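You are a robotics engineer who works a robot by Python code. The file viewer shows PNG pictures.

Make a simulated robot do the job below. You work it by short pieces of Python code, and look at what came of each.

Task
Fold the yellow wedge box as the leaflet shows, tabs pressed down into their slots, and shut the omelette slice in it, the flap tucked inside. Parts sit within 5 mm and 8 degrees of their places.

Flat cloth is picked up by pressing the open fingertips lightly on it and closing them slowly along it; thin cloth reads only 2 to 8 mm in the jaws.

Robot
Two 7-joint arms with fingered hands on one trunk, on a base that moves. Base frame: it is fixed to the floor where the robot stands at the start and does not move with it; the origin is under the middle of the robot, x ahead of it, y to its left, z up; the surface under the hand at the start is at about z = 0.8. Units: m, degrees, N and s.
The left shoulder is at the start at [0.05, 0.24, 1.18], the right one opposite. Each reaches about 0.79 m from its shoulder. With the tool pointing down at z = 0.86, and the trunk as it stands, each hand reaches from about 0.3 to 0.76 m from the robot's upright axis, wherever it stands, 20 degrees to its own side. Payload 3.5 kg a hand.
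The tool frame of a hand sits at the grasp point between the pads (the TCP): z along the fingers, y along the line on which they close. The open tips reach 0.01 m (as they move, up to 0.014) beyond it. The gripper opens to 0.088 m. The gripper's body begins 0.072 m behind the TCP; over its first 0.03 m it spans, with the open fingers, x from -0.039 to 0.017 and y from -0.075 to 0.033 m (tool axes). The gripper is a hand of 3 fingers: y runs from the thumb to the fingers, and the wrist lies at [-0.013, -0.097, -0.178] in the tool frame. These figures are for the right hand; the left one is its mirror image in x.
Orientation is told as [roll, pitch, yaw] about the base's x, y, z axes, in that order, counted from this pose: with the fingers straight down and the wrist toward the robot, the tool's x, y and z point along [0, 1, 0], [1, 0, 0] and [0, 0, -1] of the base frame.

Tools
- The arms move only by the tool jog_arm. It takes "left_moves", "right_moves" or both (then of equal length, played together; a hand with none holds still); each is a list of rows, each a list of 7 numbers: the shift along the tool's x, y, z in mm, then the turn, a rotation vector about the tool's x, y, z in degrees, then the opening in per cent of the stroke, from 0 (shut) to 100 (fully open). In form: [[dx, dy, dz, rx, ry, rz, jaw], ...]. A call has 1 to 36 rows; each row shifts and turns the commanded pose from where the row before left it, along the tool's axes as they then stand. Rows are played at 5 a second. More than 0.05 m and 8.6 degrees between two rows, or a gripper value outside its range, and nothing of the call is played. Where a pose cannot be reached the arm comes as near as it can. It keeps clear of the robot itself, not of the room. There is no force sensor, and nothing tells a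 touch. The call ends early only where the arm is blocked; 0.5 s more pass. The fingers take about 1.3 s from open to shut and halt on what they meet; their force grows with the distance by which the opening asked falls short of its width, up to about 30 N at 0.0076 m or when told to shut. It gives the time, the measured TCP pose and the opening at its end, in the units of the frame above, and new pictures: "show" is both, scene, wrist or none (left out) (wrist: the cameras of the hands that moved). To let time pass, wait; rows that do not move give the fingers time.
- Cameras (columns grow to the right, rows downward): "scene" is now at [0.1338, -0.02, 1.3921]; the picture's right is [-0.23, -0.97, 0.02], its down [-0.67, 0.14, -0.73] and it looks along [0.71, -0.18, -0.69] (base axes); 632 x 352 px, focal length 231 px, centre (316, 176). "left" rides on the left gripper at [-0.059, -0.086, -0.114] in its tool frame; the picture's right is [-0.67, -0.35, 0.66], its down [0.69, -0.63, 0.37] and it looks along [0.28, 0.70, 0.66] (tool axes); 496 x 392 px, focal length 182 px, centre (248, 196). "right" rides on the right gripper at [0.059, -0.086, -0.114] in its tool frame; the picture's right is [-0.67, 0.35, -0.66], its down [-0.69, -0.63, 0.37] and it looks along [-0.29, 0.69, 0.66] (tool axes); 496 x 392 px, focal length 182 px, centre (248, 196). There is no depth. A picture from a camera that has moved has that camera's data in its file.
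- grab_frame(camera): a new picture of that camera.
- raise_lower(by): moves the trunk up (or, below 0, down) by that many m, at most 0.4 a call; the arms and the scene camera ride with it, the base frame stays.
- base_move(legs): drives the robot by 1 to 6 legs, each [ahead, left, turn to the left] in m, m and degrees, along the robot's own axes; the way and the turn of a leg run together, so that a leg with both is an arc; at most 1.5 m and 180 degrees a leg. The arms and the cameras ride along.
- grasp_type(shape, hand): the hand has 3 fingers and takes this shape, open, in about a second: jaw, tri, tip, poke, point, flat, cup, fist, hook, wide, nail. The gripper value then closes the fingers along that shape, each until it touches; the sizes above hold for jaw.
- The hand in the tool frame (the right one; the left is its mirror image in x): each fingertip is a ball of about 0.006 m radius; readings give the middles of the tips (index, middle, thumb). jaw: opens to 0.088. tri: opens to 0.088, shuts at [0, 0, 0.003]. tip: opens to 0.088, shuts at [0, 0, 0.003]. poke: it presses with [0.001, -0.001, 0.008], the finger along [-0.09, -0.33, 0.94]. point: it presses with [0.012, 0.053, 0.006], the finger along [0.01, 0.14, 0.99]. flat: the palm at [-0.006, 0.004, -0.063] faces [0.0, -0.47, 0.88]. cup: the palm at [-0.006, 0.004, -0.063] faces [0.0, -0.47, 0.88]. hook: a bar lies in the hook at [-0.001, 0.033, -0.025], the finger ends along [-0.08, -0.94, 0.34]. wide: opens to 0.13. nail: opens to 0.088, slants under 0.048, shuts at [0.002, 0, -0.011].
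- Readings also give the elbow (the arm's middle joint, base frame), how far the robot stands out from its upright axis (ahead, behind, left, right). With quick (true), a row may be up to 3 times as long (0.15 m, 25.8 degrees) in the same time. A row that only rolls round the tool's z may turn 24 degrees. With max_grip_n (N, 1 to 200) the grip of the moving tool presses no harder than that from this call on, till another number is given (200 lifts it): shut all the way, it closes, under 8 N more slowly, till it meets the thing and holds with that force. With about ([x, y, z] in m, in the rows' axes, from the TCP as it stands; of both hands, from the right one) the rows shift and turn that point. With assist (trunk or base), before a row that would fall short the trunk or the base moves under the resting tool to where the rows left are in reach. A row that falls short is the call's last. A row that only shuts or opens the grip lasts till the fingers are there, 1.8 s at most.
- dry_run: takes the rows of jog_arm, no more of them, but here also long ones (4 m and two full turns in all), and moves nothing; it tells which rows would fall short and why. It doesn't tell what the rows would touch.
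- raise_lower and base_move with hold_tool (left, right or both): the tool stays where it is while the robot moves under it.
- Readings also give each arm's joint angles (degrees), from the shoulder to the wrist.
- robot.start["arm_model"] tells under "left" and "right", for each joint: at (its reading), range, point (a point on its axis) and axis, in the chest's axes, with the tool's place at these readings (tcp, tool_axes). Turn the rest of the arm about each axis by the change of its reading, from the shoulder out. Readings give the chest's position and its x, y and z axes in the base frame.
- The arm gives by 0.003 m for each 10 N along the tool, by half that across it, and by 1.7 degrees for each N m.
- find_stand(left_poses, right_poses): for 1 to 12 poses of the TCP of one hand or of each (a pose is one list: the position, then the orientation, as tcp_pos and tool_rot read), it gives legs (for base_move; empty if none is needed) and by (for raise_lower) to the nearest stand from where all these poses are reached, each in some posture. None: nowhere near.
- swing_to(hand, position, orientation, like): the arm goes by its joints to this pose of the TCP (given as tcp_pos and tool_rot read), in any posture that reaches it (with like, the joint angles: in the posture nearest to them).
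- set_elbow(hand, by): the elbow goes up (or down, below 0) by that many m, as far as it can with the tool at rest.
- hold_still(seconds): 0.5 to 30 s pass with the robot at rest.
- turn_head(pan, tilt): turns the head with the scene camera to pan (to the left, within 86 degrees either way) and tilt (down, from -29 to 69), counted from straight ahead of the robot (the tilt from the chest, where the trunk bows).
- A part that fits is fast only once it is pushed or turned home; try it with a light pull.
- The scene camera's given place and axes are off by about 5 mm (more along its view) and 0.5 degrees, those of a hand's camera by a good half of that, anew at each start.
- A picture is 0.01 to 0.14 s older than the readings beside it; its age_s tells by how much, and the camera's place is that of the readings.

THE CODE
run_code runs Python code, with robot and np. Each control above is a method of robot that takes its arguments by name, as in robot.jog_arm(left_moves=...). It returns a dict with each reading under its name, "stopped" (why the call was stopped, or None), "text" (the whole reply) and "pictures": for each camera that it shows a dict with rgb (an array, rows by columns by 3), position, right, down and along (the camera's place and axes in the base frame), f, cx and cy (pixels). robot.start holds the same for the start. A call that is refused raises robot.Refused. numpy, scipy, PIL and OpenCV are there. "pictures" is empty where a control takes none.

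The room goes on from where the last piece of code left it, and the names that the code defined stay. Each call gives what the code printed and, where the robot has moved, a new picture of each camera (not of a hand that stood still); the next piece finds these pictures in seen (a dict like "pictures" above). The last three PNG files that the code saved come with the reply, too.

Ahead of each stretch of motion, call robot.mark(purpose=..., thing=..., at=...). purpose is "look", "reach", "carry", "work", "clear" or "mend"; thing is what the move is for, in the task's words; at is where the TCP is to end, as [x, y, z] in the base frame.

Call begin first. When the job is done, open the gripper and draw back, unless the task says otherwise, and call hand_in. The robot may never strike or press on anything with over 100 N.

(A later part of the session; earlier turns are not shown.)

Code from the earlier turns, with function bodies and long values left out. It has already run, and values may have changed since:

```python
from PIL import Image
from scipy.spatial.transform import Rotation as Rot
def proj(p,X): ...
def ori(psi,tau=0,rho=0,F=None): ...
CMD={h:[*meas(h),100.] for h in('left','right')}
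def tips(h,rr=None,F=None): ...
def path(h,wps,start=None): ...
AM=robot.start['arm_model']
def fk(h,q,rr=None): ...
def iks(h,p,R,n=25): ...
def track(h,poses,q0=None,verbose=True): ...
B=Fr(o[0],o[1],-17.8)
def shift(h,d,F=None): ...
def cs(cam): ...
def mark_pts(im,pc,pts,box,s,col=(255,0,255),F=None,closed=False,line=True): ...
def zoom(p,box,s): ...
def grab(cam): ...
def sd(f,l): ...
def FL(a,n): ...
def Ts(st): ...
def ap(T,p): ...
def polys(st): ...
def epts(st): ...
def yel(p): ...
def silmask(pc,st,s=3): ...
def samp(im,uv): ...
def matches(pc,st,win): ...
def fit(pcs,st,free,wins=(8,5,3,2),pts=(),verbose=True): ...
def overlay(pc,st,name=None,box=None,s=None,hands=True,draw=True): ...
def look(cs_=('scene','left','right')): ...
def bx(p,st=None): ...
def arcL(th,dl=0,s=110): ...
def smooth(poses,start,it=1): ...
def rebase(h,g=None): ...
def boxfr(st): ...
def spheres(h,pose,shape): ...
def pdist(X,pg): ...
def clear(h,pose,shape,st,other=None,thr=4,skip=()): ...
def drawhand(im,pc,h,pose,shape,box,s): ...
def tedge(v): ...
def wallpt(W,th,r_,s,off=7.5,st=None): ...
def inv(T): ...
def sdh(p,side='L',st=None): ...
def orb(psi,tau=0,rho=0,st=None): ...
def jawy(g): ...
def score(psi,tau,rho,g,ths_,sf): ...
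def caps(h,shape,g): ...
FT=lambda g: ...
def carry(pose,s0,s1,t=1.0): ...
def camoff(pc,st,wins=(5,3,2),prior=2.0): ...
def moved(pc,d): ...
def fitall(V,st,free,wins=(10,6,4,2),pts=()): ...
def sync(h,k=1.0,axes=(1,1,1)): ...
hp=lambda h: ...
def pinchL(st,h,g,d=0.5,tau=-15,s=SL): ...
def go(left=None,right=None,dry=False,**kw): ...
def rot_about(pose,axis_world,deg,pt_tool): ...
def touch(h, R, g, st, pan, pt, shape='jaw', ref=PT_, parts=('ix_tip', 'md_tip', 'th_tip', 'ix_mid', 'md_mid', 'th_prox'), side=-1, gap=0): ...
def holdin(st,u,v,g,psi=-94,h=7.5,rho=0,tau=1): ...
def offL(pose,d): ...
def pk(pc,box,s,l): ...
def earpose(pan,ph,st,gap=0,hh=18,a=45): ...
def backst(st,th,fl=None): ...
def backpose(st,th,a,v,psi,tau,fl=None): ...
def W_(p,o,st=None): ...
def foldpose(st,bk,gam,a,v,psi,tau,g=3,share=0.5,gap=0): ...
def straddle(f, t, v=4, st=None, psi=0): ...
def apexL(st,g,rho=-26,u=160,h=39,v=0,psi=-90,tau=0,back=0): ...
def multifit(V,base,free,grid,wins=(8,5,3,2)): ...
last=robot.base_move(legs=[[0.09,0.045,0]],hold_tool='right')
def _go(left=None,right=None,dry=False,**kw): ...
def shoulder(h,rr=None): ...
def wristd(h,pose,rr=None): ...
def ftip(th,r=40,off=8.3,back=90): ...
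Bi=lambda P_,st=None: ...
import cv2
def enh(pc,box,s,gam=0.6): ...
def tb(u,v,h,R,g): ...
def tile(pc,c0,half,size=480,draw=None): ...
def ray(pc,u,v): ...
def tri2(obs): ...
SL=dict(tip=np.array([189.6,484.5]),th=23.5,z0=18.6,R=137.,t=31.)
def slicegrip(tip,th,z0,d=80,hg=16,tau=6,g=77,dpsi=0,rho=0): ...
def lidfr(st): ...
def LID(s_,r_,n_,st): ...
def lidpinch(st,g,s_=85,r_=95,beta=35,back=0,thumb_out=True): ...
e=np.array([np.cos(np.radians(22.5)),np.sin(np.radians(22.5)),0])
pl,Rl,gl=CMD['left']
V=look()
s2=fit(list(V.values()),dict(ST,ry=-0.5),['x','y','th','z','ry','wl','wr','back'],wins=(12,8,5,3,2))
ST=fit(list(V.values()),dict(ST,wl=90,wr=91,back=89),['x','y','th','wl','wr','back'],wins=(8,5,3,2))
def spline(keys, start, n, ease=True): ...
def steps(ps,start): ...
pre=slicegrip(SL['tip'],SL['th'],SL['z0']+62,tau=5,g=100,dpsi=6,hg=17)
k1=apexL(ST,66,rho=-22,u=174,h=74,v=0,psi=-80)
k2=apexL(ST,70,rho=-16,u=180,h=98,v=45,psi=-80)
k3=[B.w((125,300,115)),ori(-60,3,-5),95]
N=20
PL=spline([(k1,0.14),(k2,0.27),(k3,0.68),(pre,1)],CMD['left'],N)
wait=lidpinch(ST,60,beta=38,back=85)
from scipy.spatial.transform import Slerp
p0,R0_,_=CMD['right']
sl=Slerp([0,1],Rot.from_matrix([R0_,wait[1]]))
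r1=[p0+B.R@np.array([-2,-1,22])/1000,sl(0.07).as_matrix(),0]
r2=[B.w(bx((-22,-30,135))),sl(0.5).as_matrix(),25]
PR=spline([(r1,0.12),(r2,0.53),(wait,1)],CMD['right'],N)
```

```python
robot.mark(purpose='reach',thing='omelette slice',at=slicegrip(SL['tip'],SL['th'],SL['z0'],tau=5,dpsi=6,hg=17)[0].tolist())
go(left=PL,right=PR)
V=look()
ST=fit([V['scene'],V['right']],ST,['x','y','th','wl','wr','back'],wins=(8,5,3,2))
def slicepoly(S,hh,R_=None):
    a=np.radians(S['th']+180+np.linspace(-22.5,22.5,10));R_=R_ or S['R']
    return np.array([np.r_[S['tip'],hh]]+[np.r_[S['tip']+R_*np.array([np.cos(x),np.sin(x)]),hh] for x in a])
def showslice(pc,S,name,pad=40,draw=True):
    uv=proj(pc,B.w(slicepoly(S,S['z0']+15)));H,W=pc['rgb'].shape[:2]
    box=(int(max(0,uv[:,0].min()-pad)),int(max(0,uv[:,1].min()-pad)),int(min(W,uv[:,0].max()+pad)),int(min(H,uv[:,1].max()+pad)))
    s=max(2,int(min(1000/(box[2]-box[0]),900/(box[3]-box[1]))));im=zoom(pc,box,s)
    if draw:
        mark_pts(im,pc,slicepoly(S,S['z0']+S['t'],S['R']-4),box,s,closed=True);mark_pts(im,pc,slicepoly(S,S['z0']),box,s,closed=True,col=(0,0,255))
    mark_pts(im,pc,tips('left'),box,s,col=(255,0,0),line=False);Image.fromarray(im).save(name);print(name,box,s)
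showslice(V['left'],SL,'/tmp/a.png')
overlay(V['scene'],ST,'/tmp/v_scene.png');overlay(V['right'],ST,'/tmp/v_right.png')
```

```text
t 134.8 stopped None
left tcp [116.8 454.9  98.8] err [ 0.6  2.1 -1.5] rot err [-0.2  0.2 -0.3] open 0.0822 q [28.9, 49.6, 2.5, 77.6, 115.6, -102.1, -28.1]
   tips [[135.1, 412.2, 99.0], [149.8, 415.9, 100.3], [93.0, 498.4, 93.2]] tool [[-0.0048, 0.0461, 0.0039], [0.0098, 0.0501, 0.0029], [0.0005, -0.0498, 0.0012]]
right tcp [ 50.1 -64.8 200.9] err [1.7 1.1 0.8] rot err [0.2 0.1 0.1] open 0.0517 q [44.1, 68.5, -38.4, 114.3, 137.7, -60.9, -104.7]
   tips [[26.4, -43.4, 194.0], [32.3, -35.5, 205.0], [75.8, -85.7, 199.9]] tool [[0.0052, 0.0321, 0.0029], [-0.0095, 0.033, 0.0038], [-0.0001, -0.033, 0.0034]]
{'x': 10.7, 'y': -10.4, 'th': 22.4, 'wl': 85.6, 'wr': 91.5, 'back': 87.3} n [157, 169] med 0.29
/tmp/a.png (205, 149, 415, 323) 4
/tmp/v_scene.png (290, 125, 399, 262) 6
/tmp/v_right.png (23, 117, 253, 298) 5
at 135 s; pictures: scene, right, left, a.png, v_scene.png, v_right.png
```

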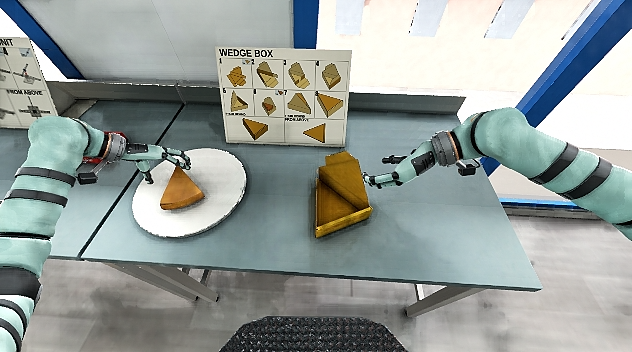

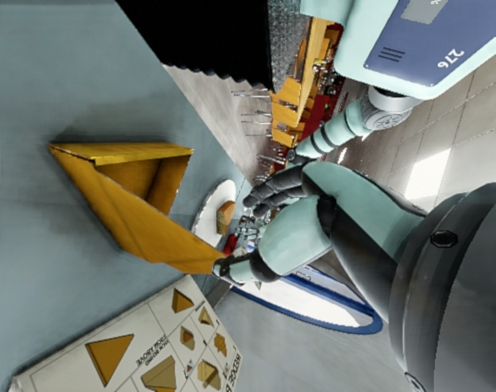

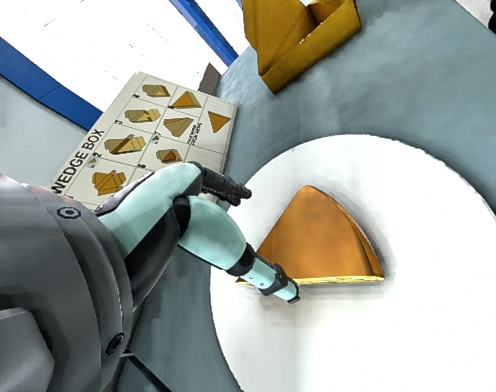

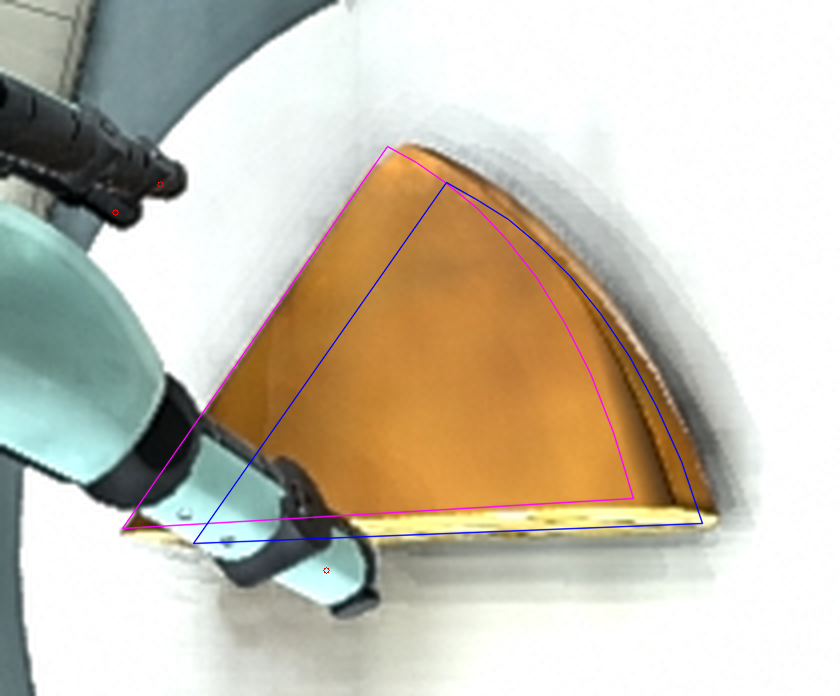

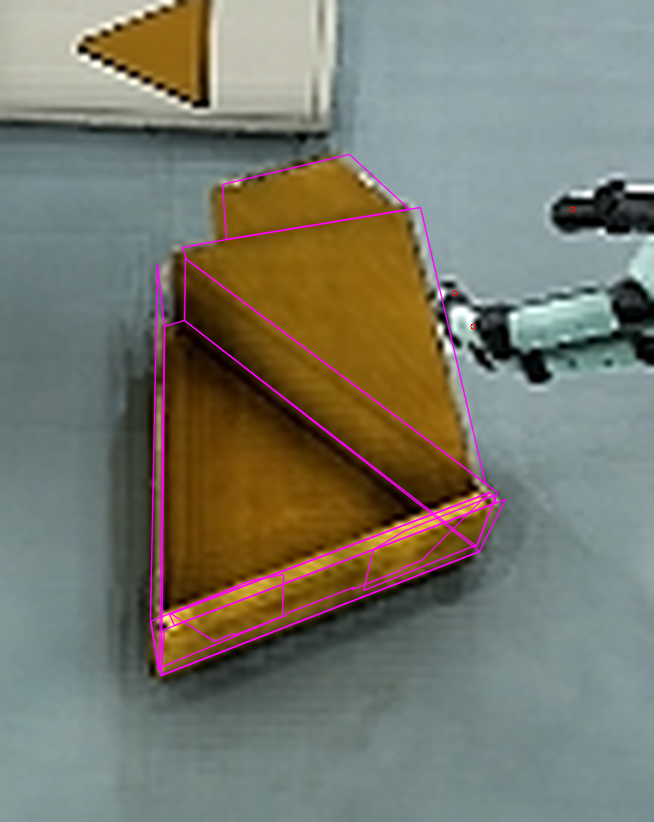

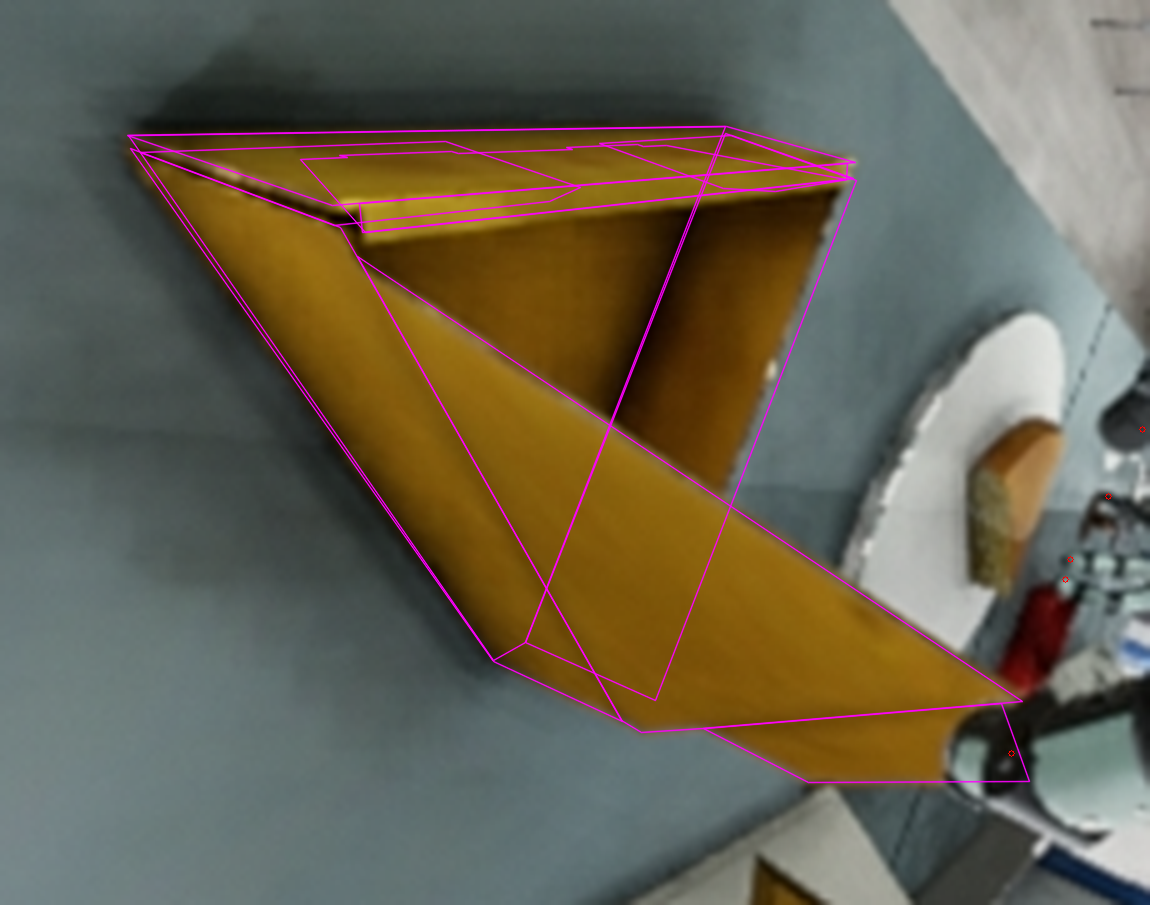

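```python
pc=V['left'];bxx=(205,149);s=4
def onh(pc,x,y,hh):
    o,d=ray(pc,x,y);o=B.l(o);d=d@B.R;return o+d*(hh-o[2])/d[2]
for n,(x,y,hh) in dict(tip=(124,528,49.6),le=(450,514,49.6),le2=(630,507,49.6),re=(205,415,49.6),re2=(380,167,49.6),crust=(718,520,30),crustb=(705,528,18.6),lb=(450,541,18.6),crustm=(600,275,36),crustr=(440,151,40)).items():
    p=onh(pc,bxx[0]+x/s,bxx[1]+y/s,hh);d=SL['tip']-p[:2];print(n,p.round(1),np.linalg.norm(d).round(1),np.degrees(np.arctan2(d[1],d[0])).round(1))
showslice(V['scene'],SL,'/tmp/a.png',pad=15)
showslice(V['right'],SL,'/tmp/b.png',pad=15)
```

```text
tip [188.7 484.4  49.6] 0.9 6.5
le [ 90.8 483.7  49.6] 98.8 0.4
le2 [ 57.4 483.6  49.6] 132.2 0.4
re [159.8 455.6  49.6] 41.5 44.1
re2 [ 99.8 394.7  49.6] 127.0 45.0
crust [ 48.  483.3  30. ] 141.6 0.5
crustb [ 52.4 483.   18.6] 137.2 0.6
lb [105.6 484.9  18.6] 84.0 -0.2
crustm [ 56.  433.5  36. ] 143.1 20.9
crustr [ 86.3 389.6  40. ] 140.3 42.6
/tmp/a.png (147, 152, 217, 221) 13
/tmp/b.png (206, 186, 248, 248) 14
at 135 s; pictures: a.png, b.png
```

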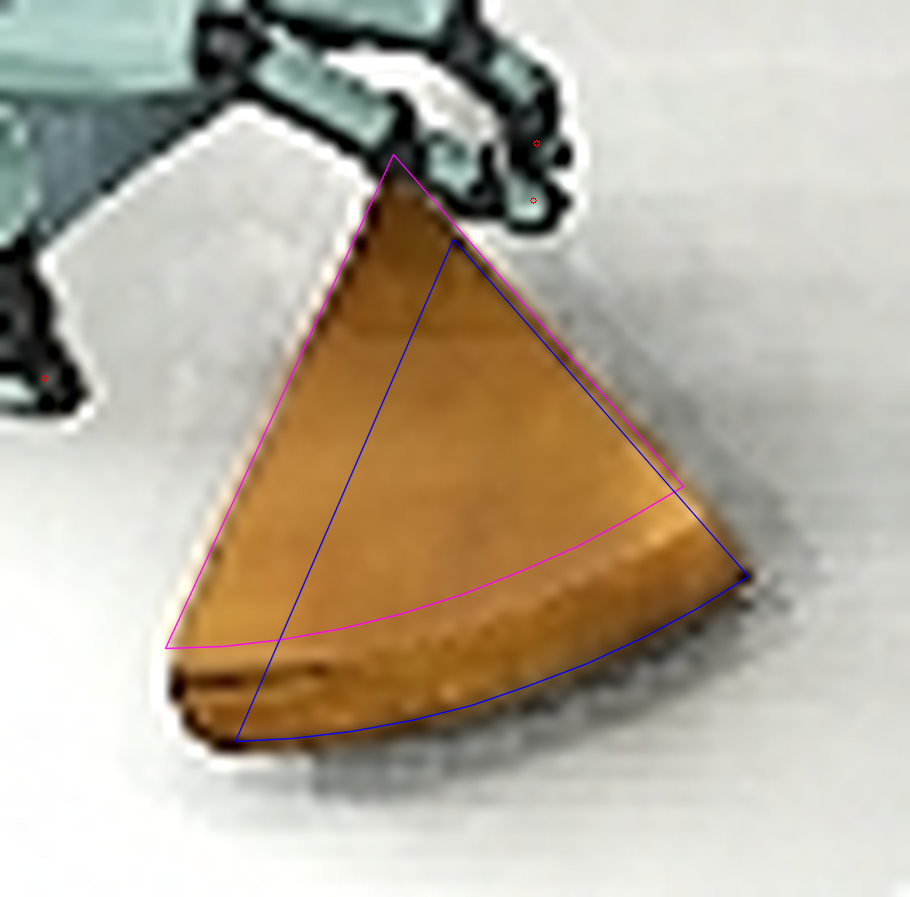

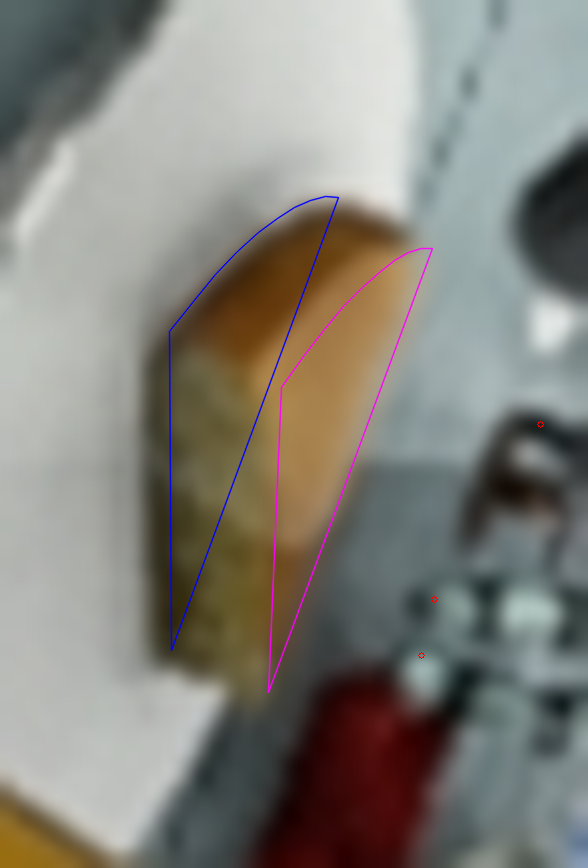

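```python
SL.update(tip=np.array([188.8,484.4]),th=22.7,R=141.)
gp=slicegrip(SL['tip'],SL['th'],SL['z0'],d=85,tau=5,g=100,dpsi=6,hg=17)
mid=[gp[0]+[0,0,0.028],gp[1],100]
PL=path('left',[(*mid,dict(n=2)),(*gp,dict(n=3))])
PL+=[[gp[0],gp[1],0]]
robot.mark(purpose='reach',thing='omelette slice',at=gp[0].tolist())
go(left=PL,max_grip_n=8)
V=look(('scene','left'))
showslice(V['left'],SL,'/tmp/a.png')
```

```text
t 136.9 stopped None
left tcp [110.6 452.5  38.3] err [0.3 0.7 0. ] rot err [-0.2 -0.2  0.1] open 0.0787 q [25.9, 43.4, 3.9, 73.1, 109.3, -98.6, -37.5]
   tips [[130.5, 406.4, 40.8], [138.9, 420.8, 38.7], [87.2, 496.1, 32.5]] tool [[-0.0048, 0.05, 0.0021], [0.0095, 0.0413, 0.0034], [0.0005, -0.0498, 0.0012]]
right tcp [ 49.9 -65.1 200.4] err [1.6 0.8 0.3] rot err [0.1 0.1 0.2] open 0.0517 q [44.0, 68.4, -38.5, 114.2, 137.7, -60.9, -104.7]
   tips [[26.2, -43.7, 193.5], [32.1, -35.8, 204.5], [75.7, -85.9, 199.4]] tool [[0.0052, 0.0321, 0.0029], [-0.0095, 0.033, 0.0038], [-0.0001, -0.033, 0.0034]]
/tmp/a.png (159, 120, 381, 315) 4
at 137 s; pictures: scene, left, a.png
```

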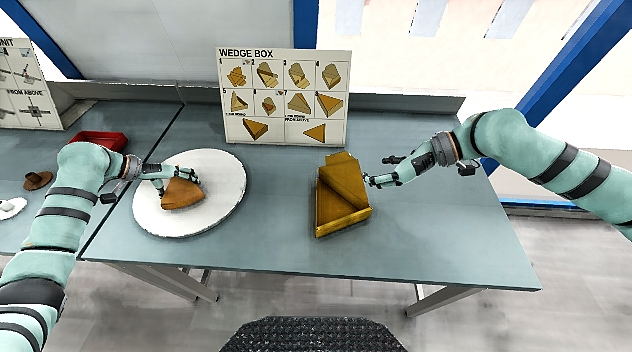

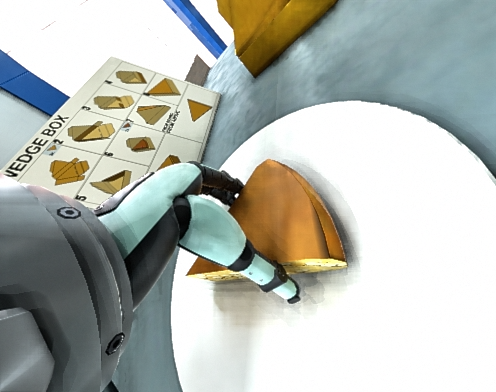

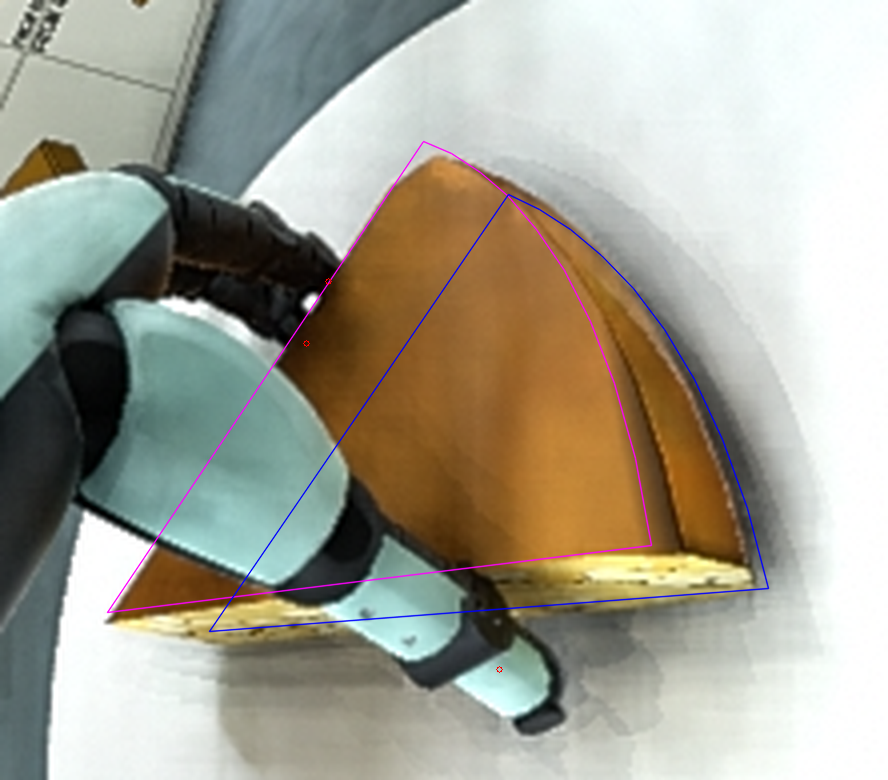

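```python
print(last['text'][:600])
go(left=[CMD['left']]*3,max_grip_n=8)
print(last['text'][:600])
V=look(('scene','left'))
showslice(V['left'],SL,'/tmp/a.png')
```

```text
time: 136.9
left_tcp_pos: [0.7238, 0.0158, 0.8383]
left_tool_rot: [0.1, -5.3, -79.0]
left_opening: 0.0787
left_shape: jaw
left_fingertips: [[-0.0048, 0.05, 0.0021], [0.0095, 0.0413, 0.0034], [0.0005, -0.0498, 0.0012]]
left_joint angles: [25.9, 43.4, 3.9, 73.1, 109.3, -98.6, -37.5]
left_elbow: [0.4275, 0.164, 0.9894]
right_tcp_pos: [0.5078, -0.4585, 1.0004]
right_tool_rot: [-52.0, 1.8, 118.5]
right_opening: 0.0517
right_shape: jaw
right_fingertips: [[0.0052, 0.0321, 0.0029], [-0.0095, 0.033, 0.0038], [-0.0001, -0.033, 0.0034]]
right_joint angles: [44.0, 68.4, -38.5, 114.2, 137.7, -60.9, -104.7]
t 137.6 stopped None
left tcp [112.5 452.7  39.4] err [2.3 0.9 1.1] rot err [-0.3 -0.3  0.1] open 0.0753 q [25.9, 43.4, 4.0, 73.1, 109.4, -98.6, -37.5]
   tips [[129.5, 411.6, 40.1], [139.4, 423.1, 40.4], [91.3, 492.2, 32.2]] tool [[-0.005, 0.0441, 0.0035], [0.0093, 0.0388, 0.0027], [0.0004, -0.0453, 0.003]]
right tcp [ 49.3 -65.7 200.8] err [1.  0.2 0.7] rot err [0.1 0.1 0.2] open 0.0517 q [44.0, 68.4, -38.5, 114.2, 137.7, -60.9, -104.7]
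   tips [[25.6, -44.3, 193.9], [31.4, -36.4, 204.9], [75.1, -86.6, 199.8]] tool [[0.0052, 0.0321, 0.0029], [-0.0095, 0.033, 0.0038], [-0.0001, -0.033, 0.0034]]
time: 137.6
left_tcp_pos: [0.7257, 0.0154, 0.8394]
left_tool_rot: [0.1, -5.4, -79.0]
left_opening: 0.0753
left_shape: jaw
left_fingertips: [[-0.005, 0.0441, 0.0035], [0.0093, 0.0388, 0.0027], [0.0004, -0.0453, 0.003]]
left_joint angles: [25.9, 43.4, 4.0, 73.1, 109.4, -98.6, -37.5]
left_elbow: [0.4275, 0.164, 0.9894]
right_tcp_pos: [0.507, -0.4589, 1.0008]
right_tool_rot: [-52.0, 1.8, 118.5]
right_opening: 0.0517
right_shape: jaw
right_fingertips: [[0.0052, 0.0321, 0.0029], [-0.0095, 0.033, 0.0038], [-0.0001, -0.033, 0.0034]]
right_joint angles: [44.0, 68.4, -38.5, 114.2, 137.7, -60.9, -104.7]

/tmp/a.png (160, 121, 382, 316) 4
at 138 s; pictures: scene, left, a.png
```

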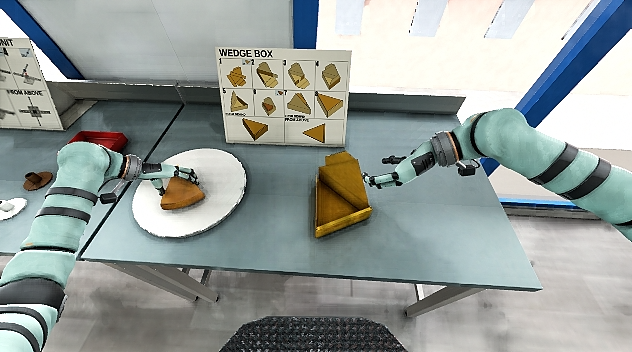

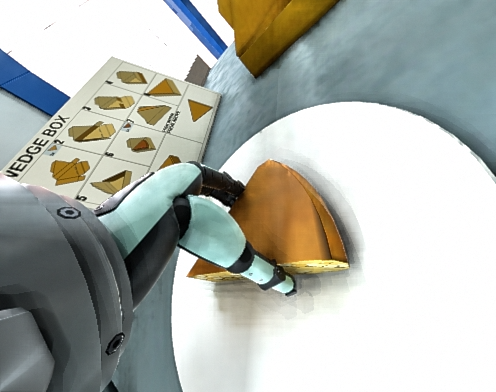

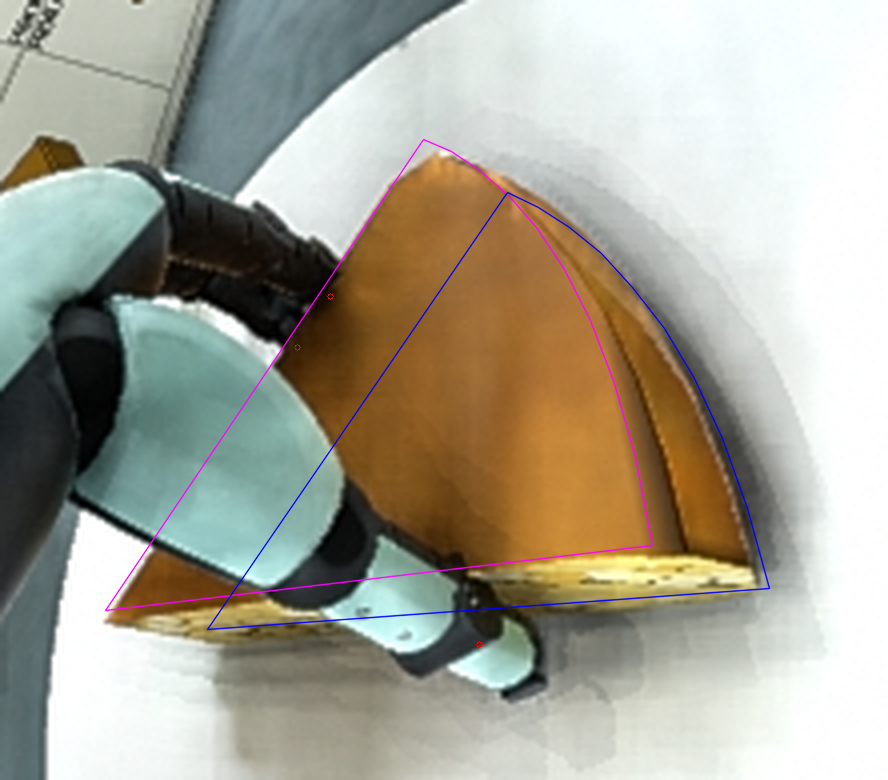

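```python
V2=look()
ST=fit(list(V2.values()),dict(ST,wl=90),['x','y','th','wl','wr','back'],wins=(5,3,2))
def place(st,z,gap=5.5,dv=0,g=86):
    tp=bx((7.5+gap+141,dv,0),st);return slicegrip(tp,st['th'],z,d=85,tau=5,g=g,dpsi=6,hg=17)
gp=list(CMD['left'])
l1=[gp[0]+[0,0,0.016],gp[1],0]
prep=place(ST,64,dv=9);prep[2]=0
k1=[B.w(B.l(gp[0])+[-4,-50,50]),gp[1],0]
k2=[B.w(B.l(prep[0])+[0,90,10]),prep[1],0]
PLift=path('left',[(*l1,dict(n=3))])
PC=spline([(k1,0.22),(k2,0.72),(prep,1)],l1,16)
print(steps(PC,l1))
for a in PC[-5:]: print(Bi(B.l(a[0])).round(),clear('left',[a[0],a[1],86],'jaw',ST,other=('right',CMD['right'],'jaw'),thr=8))
for z,dv in((50,3),(35,1),(20,0),(0,0)): print(z,clear('left',place(ST,z,dv=dv),'jaw',ST,thr=3))
```

```text
{'x': 9.6, 'y': -10.3, 'th': 22.4, 'wl': 85.9, 'wr': 91.4, 'back': 87.2} n [160, 60, 174] med 0.27
[(16, np.float64(0.0)), (18, np.float64(0.0)), (19, np.float64(0.0)), (20, np.float64(0.0)), (29, np.float64(0.0)), (36, np.float64(0.0)), (41, np.float64(0.0)), (43, np.float64(0.0)), (43, np.float64(0.0)), (39, np.float64(0.0)), (34, np.float64(0.0)), (26, np.float64(0.0)), (23, np.float64(0.0)), (21, np.float64(0.0)), (19, np.float64(0.0)), (16, np.float64(0.0))]
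[98. 82. 94.] {}
[89. 61. 93.] {}
[81. 41. 90.] {}
[74. 24. 87.] {}
[69.  9. 84.] {'ix_mid:lid': 5.7, 'ix_tip:lid': 6.8, 'md_mid:lid': 1.6, 'md_prox:lid': 6.0, 'md_tip:lid': 2.6}
50 {'ix_mid:lid': 0.6, 'ix_tip:lid': 1.6, 'md_mid:lid': -3.6, 'md_prox:lid': 0.8, 'md_tip:lid': -2.5}
35 {'ix_mid:lid': -0.9, 'ix_tip:lid': 0.2, 'ix_tip:wr': 1.7, 'md_mid:lid': -5.1, 'md_prox:lid': -0.6, 'md_tip:lid': -4.0, 'md_tip:wr': -1.7}
20 {'ix_mid:lid': -1.5, 'ix_mid:wr': 1.5, 'ix_prox:lid': 2.6, 'ix_tip:lid': -0.3, 'ix_tip:wr': -0.4, 'md_mid:lid': -5.6, 'md_mid:wr': -1.4, 'md_prox:lid': -1.2, 'md_tip:lid': -4.4, 'md_tip:wr': -4.5, 'th_prox:wl': 1.3}
0 {'ix_mid:lid': 2.1, 'ix_mid:wr': -1.0, 'ix_tip:wr': 0.1, 'md_mid:lid': -1.5, 'md_mid:wr': -5.1, 'md_prox:lid': -0.7, 'md_tip:wr': -4.0, 'th_prox:wl': -0.5, 'th_tip:wl': 2.0}
at 138 s; pictures: none, as the robot has not moved
```

```python
def omask(pc):
    r=pc['rgb'].astype(float);m=(r[...,0]>1.25*r[...,1])&(r[...,0]>1.8*r[...,2])&(r[...,0]>60)
    m[:140]=False;m[:,:170]=False;m[:,380:]=False;return m
m0=omask(V2['left'])
robot.mark(purpose='carry',thing='omelette slice into the box',at=place(ST,0)[0].tolist())
rr=go(left=PLift,show='wrist')
m1=omask(rr['pictures']['left']);iou=(m0&m1).sum()/(m0|m1).sum();print('iou',iou)
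if iou>0.85:
    go(left=PC)
V=look()
ST=fit(list(V.values()),ST,['x','y','th','wl','wr','back'],wins=(5,3,2))
for c in ('scene','left'): overlay(V[c],ST,f'/tmp/v_{c}.png')
```

```text
t 138.6 stopped None
left tcp [110.5 451.7  53.1] err [ 0.2 -0.2 -1.2] rot err [-0.2 -0.1  0.1] open 0.0752 q [25.9, 44.9, 3.8, 75.4, 110.9, -99.4, -34.8]
   tips [[127.4, 410.5, 53.6], [138.1, 422.6, 53.1], [89.2, 491.1, 46.0]] tool [[-0.005, 0.0441, 0.0035], [0.0102, 0.0386, 0.0035], [0.0004, -0.0453, 0.003]]
right tcp [ 49.3 -65.3 200.9] err [0.9 0.6 0.8] rot err [0.1 0.1 0.2] open 0.0517 q [44.0, 68.4, -38.5, 114.3, 137.7, -60.9, -104.7]
   tips [[25.6, -43.9, 194.0], [31.4, -36.0, 205.0], [75.1, -86.2, 199.9]] tool [[0.0052, 0.0321, 0.0029], [-0.0095, 0.033, 0.0038], [-0.0001, -0.033, 0.0034]]
iou 0.9616759088108441
t 142.9 stopped None
left tcp [70.2 23.9 84.5] err [ 0.3 -0.6  0.8] rot err [-0.  -0.1  0.2] open 0.0081 q [40.5, 12.5, -33.5, 99.6, 65.3, -89.6, 18.4]
   tips [[70.6, 13.1, 81.5], [79.7, 24.9, 81.4], [61.7, 37.4, 80.9]] tool [[-0.0048, 0.0094, 0.0038], [0.0088, 0.0033, 0.0034], [-0.001, -0.0162, 0.0022]]
right tcp [ 49.8 -67.1 200.6] err [ 1.5 -1.2  0.5] rot err [0.2 0.1 0.2] open 0.0517 q [44.0, 68.5, -38.4, 114.3, 137.7, -60.8, -104.7]
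   tips [[26.2, -45.7, 193.7], [32.0, -37.8, 204.7], [75.6, -88.0, 199.6]] tool [[0.0052, 0.0321, 0.0029], [-0.0095, 0.033, 0.0038], [-0.0001, -0.033, 0.0034]]
{'x': 9.6, 'y': -8.3, 'th': 22.2, 'wl': 86.7, 'wr': 91.2, 'back': 84.7} n [145, 168, 164] med 0.33
/tmp/v_scene.png (288, 125, 398, 262) 6
/tmp/v_left.png (88, 91, 461, 326) 3
at 143 s; pictures: scene, left, v_scene.png, v_left.png
```

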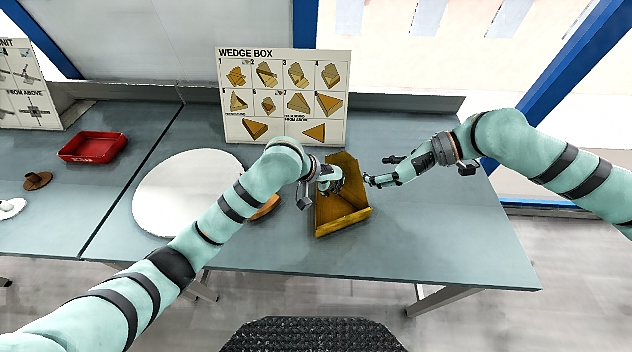

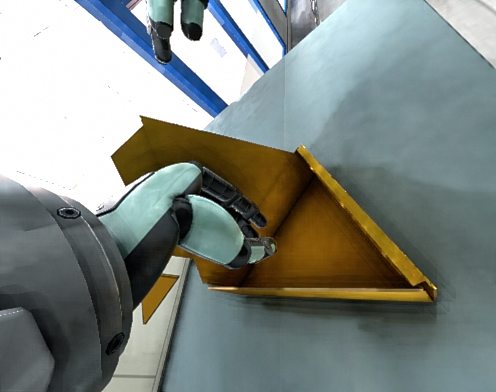

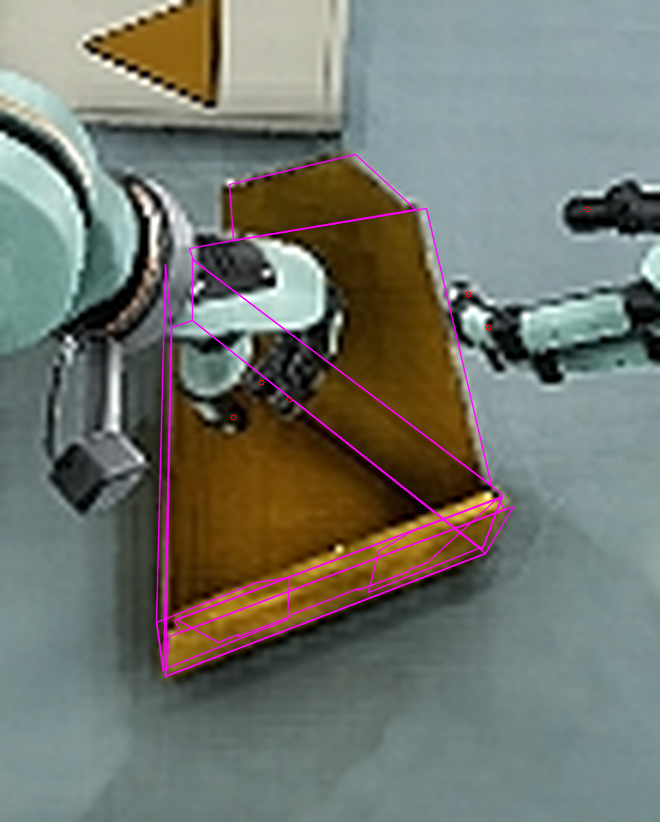

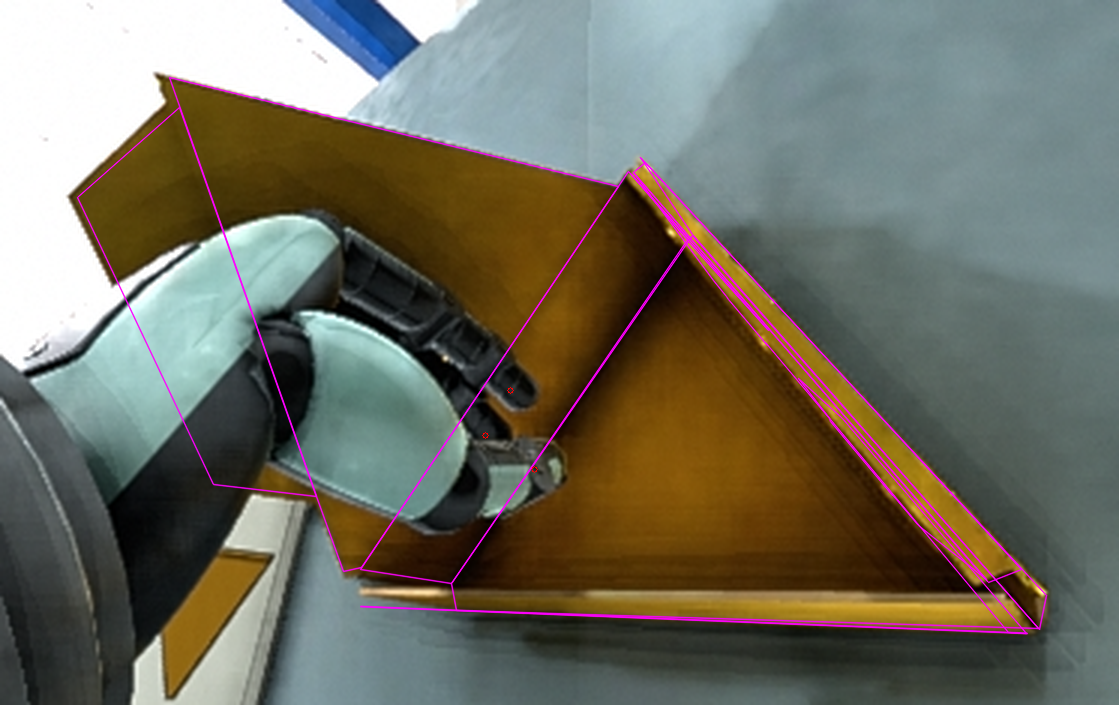

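```python
Image.fromarray(zoom(V['scene'],(210,160,320,250),9)).save('/tmp/a.png')
Image.fromarray(zoom(V['right'],(150,140,270,280),7)).save('/tmp/b.png')
Image.fromarray(zoom(V['left'],(0,0,496,392),2)).save('/tmp/c.png')
```

```text
at 143 s; pictures: a.png, b.png, c.png
```

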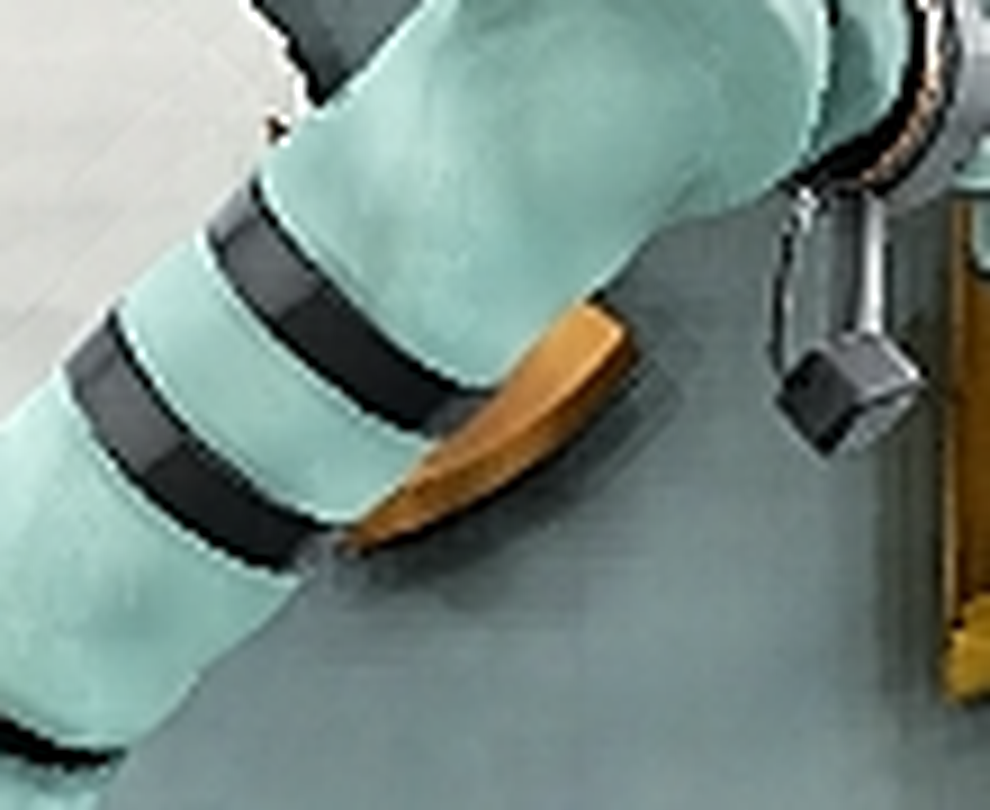

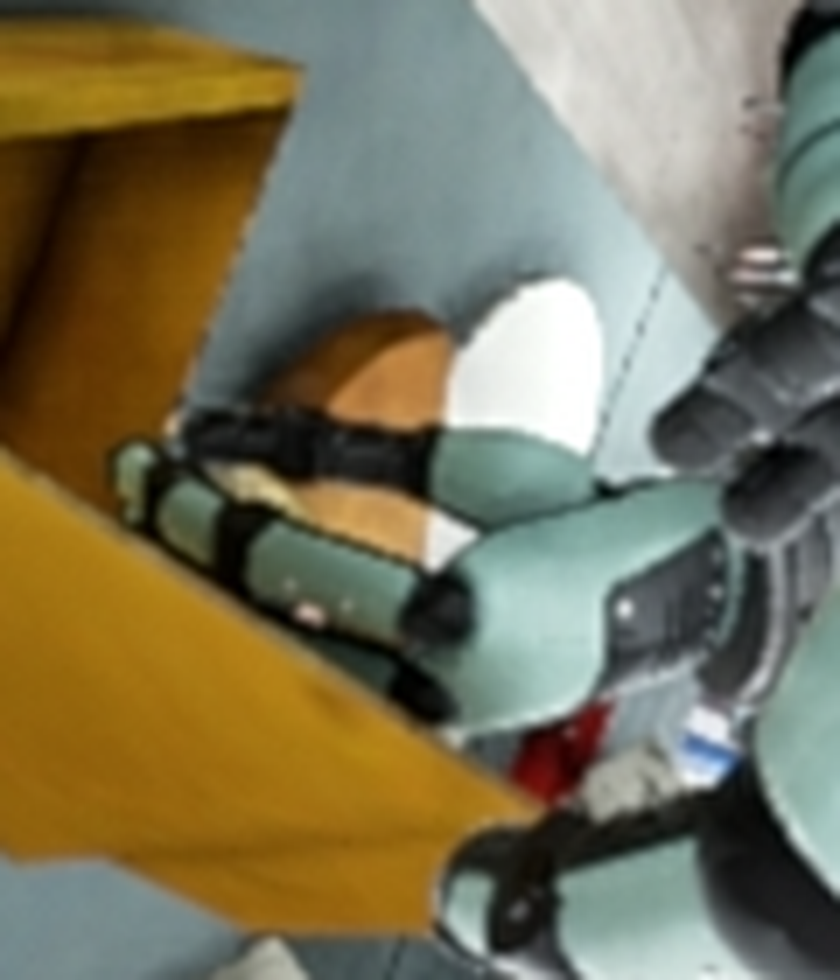

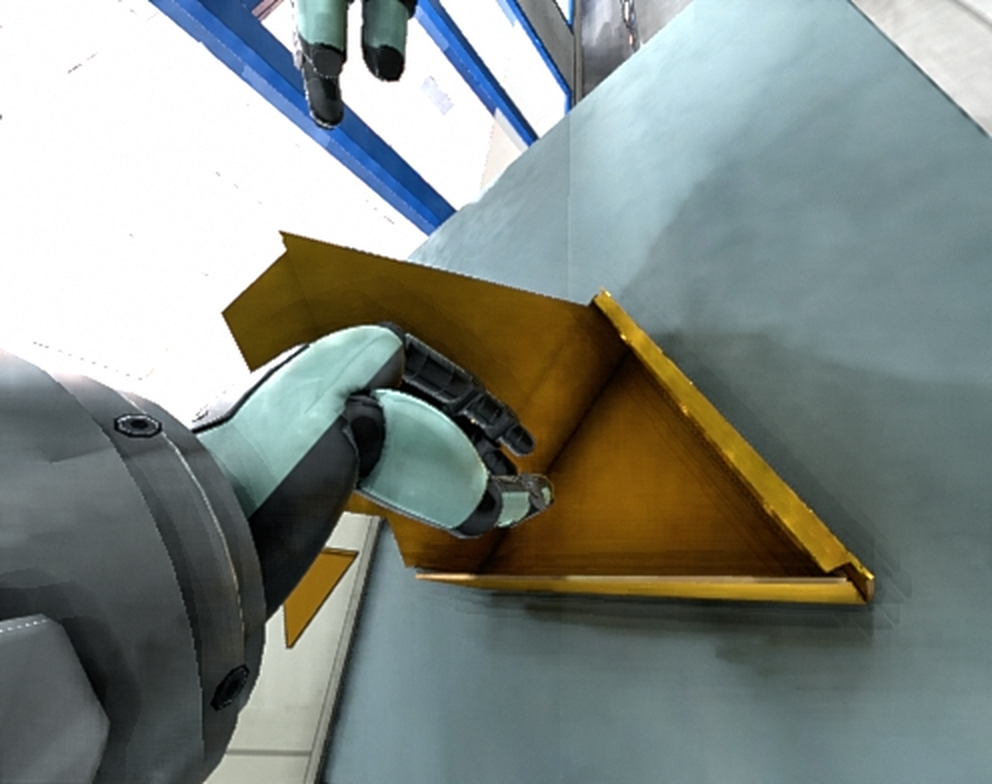

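```python
a=V2['left']['rgb'];b=rr['pictures']['left']['rgb']
box=(170,135,370,315)
A_=zoom(V2['left'],box,4);B_=zoom(rr['pictures']['left'],box,4)
e=cv2.Canny(cv2.GaussianBlur(A_,(0,0),2.5),12,30);Bc=B_.copy();Bc[e>0]=(255,0,255)
Image.fromarray(np.hstack([A_,Bc])).save('/tmp/a.png')
print(rr['pictures']['left'].keys(),rr['pictures']['left'].get('age_s'))
for n,(x,y,hh) in dict(tip=(240.5,173.8,40),rc=(276.5,194,30),lc=(247.5,220.5,5)).items(): print(n,onh(V['scene'],x,y,hh).round(1))
```

```text
dict_keys(['position', 'right', 'down', 'along', 'f', 'cx', 'cy', 'age_s', 'rgb']) 0.024
tip [160.4 289.5  40. ]
rc [ 95.9 177.1  30. ]
lc [ 25.6 252.2   5. ]
at 143 s; pictures: a.png
```

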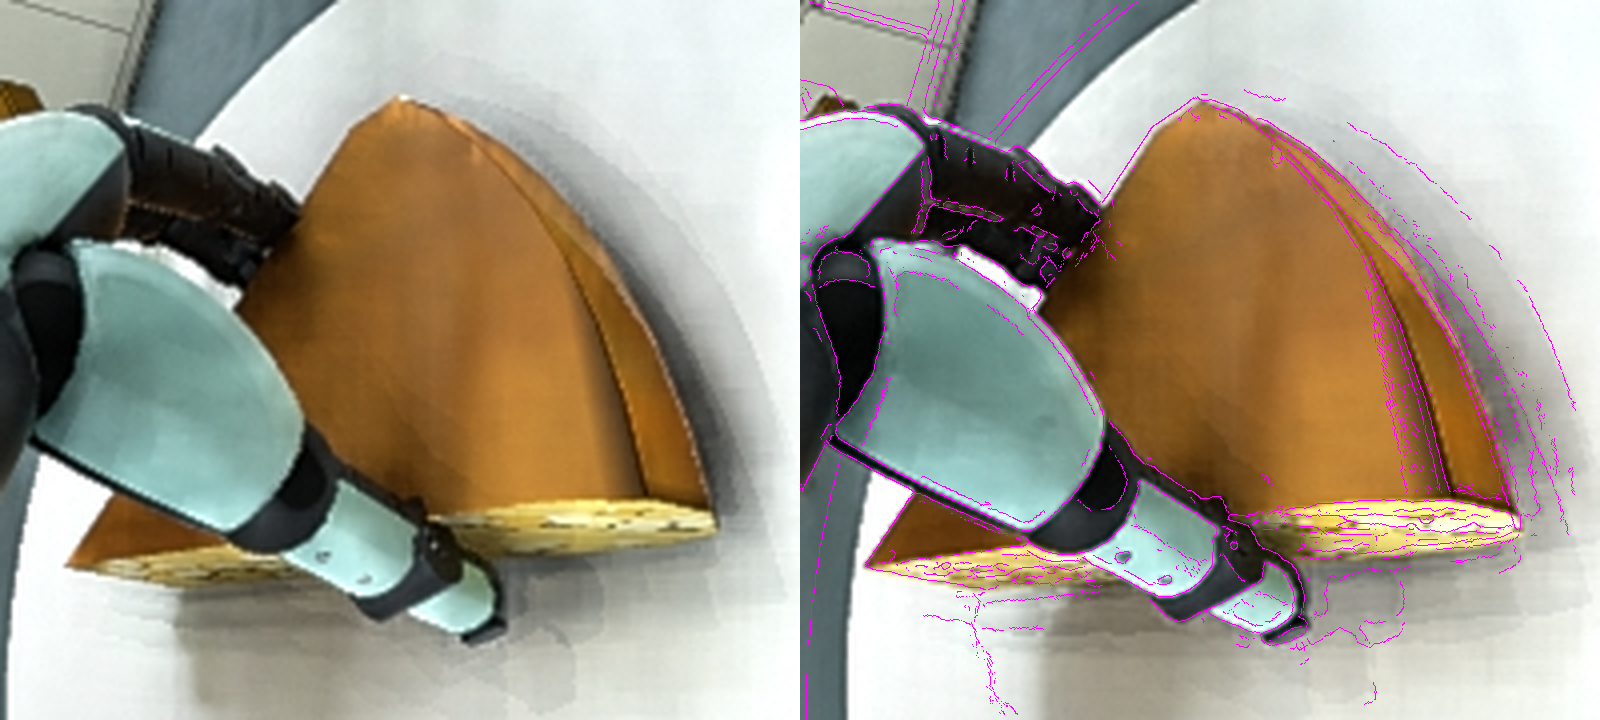

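```python
S1_=dict(tip=np.array([160.,290.]),th=38.,z0=0.,R=141.,t=31.)
pre=slicegrip(S1_['tip'],S1_['th'],76,d=90,tau=3,g=100,dpsi=3,hg=17)
k1=[B.w(B.l(CMD['left'][0])+[2,45,8]),CMD['left'][1],30]
PL=spline([(k1,0.3),(pre,1)],CMD['left'],9)
print(steps(PL,CMD['left']))
for a in PL[:5]: print(Bi(B.l(a[0])).round(),clear('left',a,'jaw',ST,thr=6))
robot.mark(purpose='mend',thing='omelette slice, fallen by the plate',at=pre[0].tolist())
go(left=PL)
V=look()
showslice(V['left'],S1_,'/tmp/a.png',pad=60)
showslice(V['scene'],S1_,'/tmp/b.png',pad=20)
showslice(V['right'],S1_,'/tmp/c.png',pad=20)
```

```text
[(15, np.float64(0.0)), (17, np.float64(0.0)), (19, np.float64(0.6)), (21, np.float64(2.0)), (24, np.float64(2.0)), (26, np.float64(2.0)), (28, np.float64(2.0)), (30, np.float64(2.0)), (32, np.float64(2.0))]
[74. 21. 88.] {}
[81. 37. 91.] {}
[90. 54. 93.] {}
[99. 73. 94.] {}
[110.  94.  94.] {}
t 146.0 stopped None
left tcp [ 88.1 236.4  94.2] err [-0.9  1.7 -1.5] rot err [-0.  -0.  -0.1] open 0.0801 q [28.5, 36.1, -15.8, 110.2, 81.3, -91.7, 15.3]
   tips [[114.8, 197.0, 94.3], [128.3, 205.1, 94.4], [54.9, 273.8, 90.1]] tool [[-0.0056, 0.0472, 0.0024], [0.0099, 0.0499, 0.0024], [-0.0006, -0.0501, 0.0015]]
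right tcp [ 49.3 -65.8 199.9] err [ 1.   0.1 -0.2] rot err [0.2 0.1 0.2] open 0.0517 q [44.0, 68.4, -38.5, 114.3, 137.7, -60.9, -104.7]
   tips [[25.6, -44.4, 193.0], [31.5, -36.5, 204.0], [75.1, -86.7, 198.9]] tool [[0.0052, 0.0321, 0.0029], [-0.0095, 0.033, 0.0038], [-0.0001, -0.033, 0.0034]]
/tmp/a.png (187, 134, 432, 348) 4
/tmp/b.png (222, 158, 300, 239) 11
/tmp/c.png (164, 164, 229, 250) 10
at 147 s; pictures: scene, left, a.png, b.png, c.png
```

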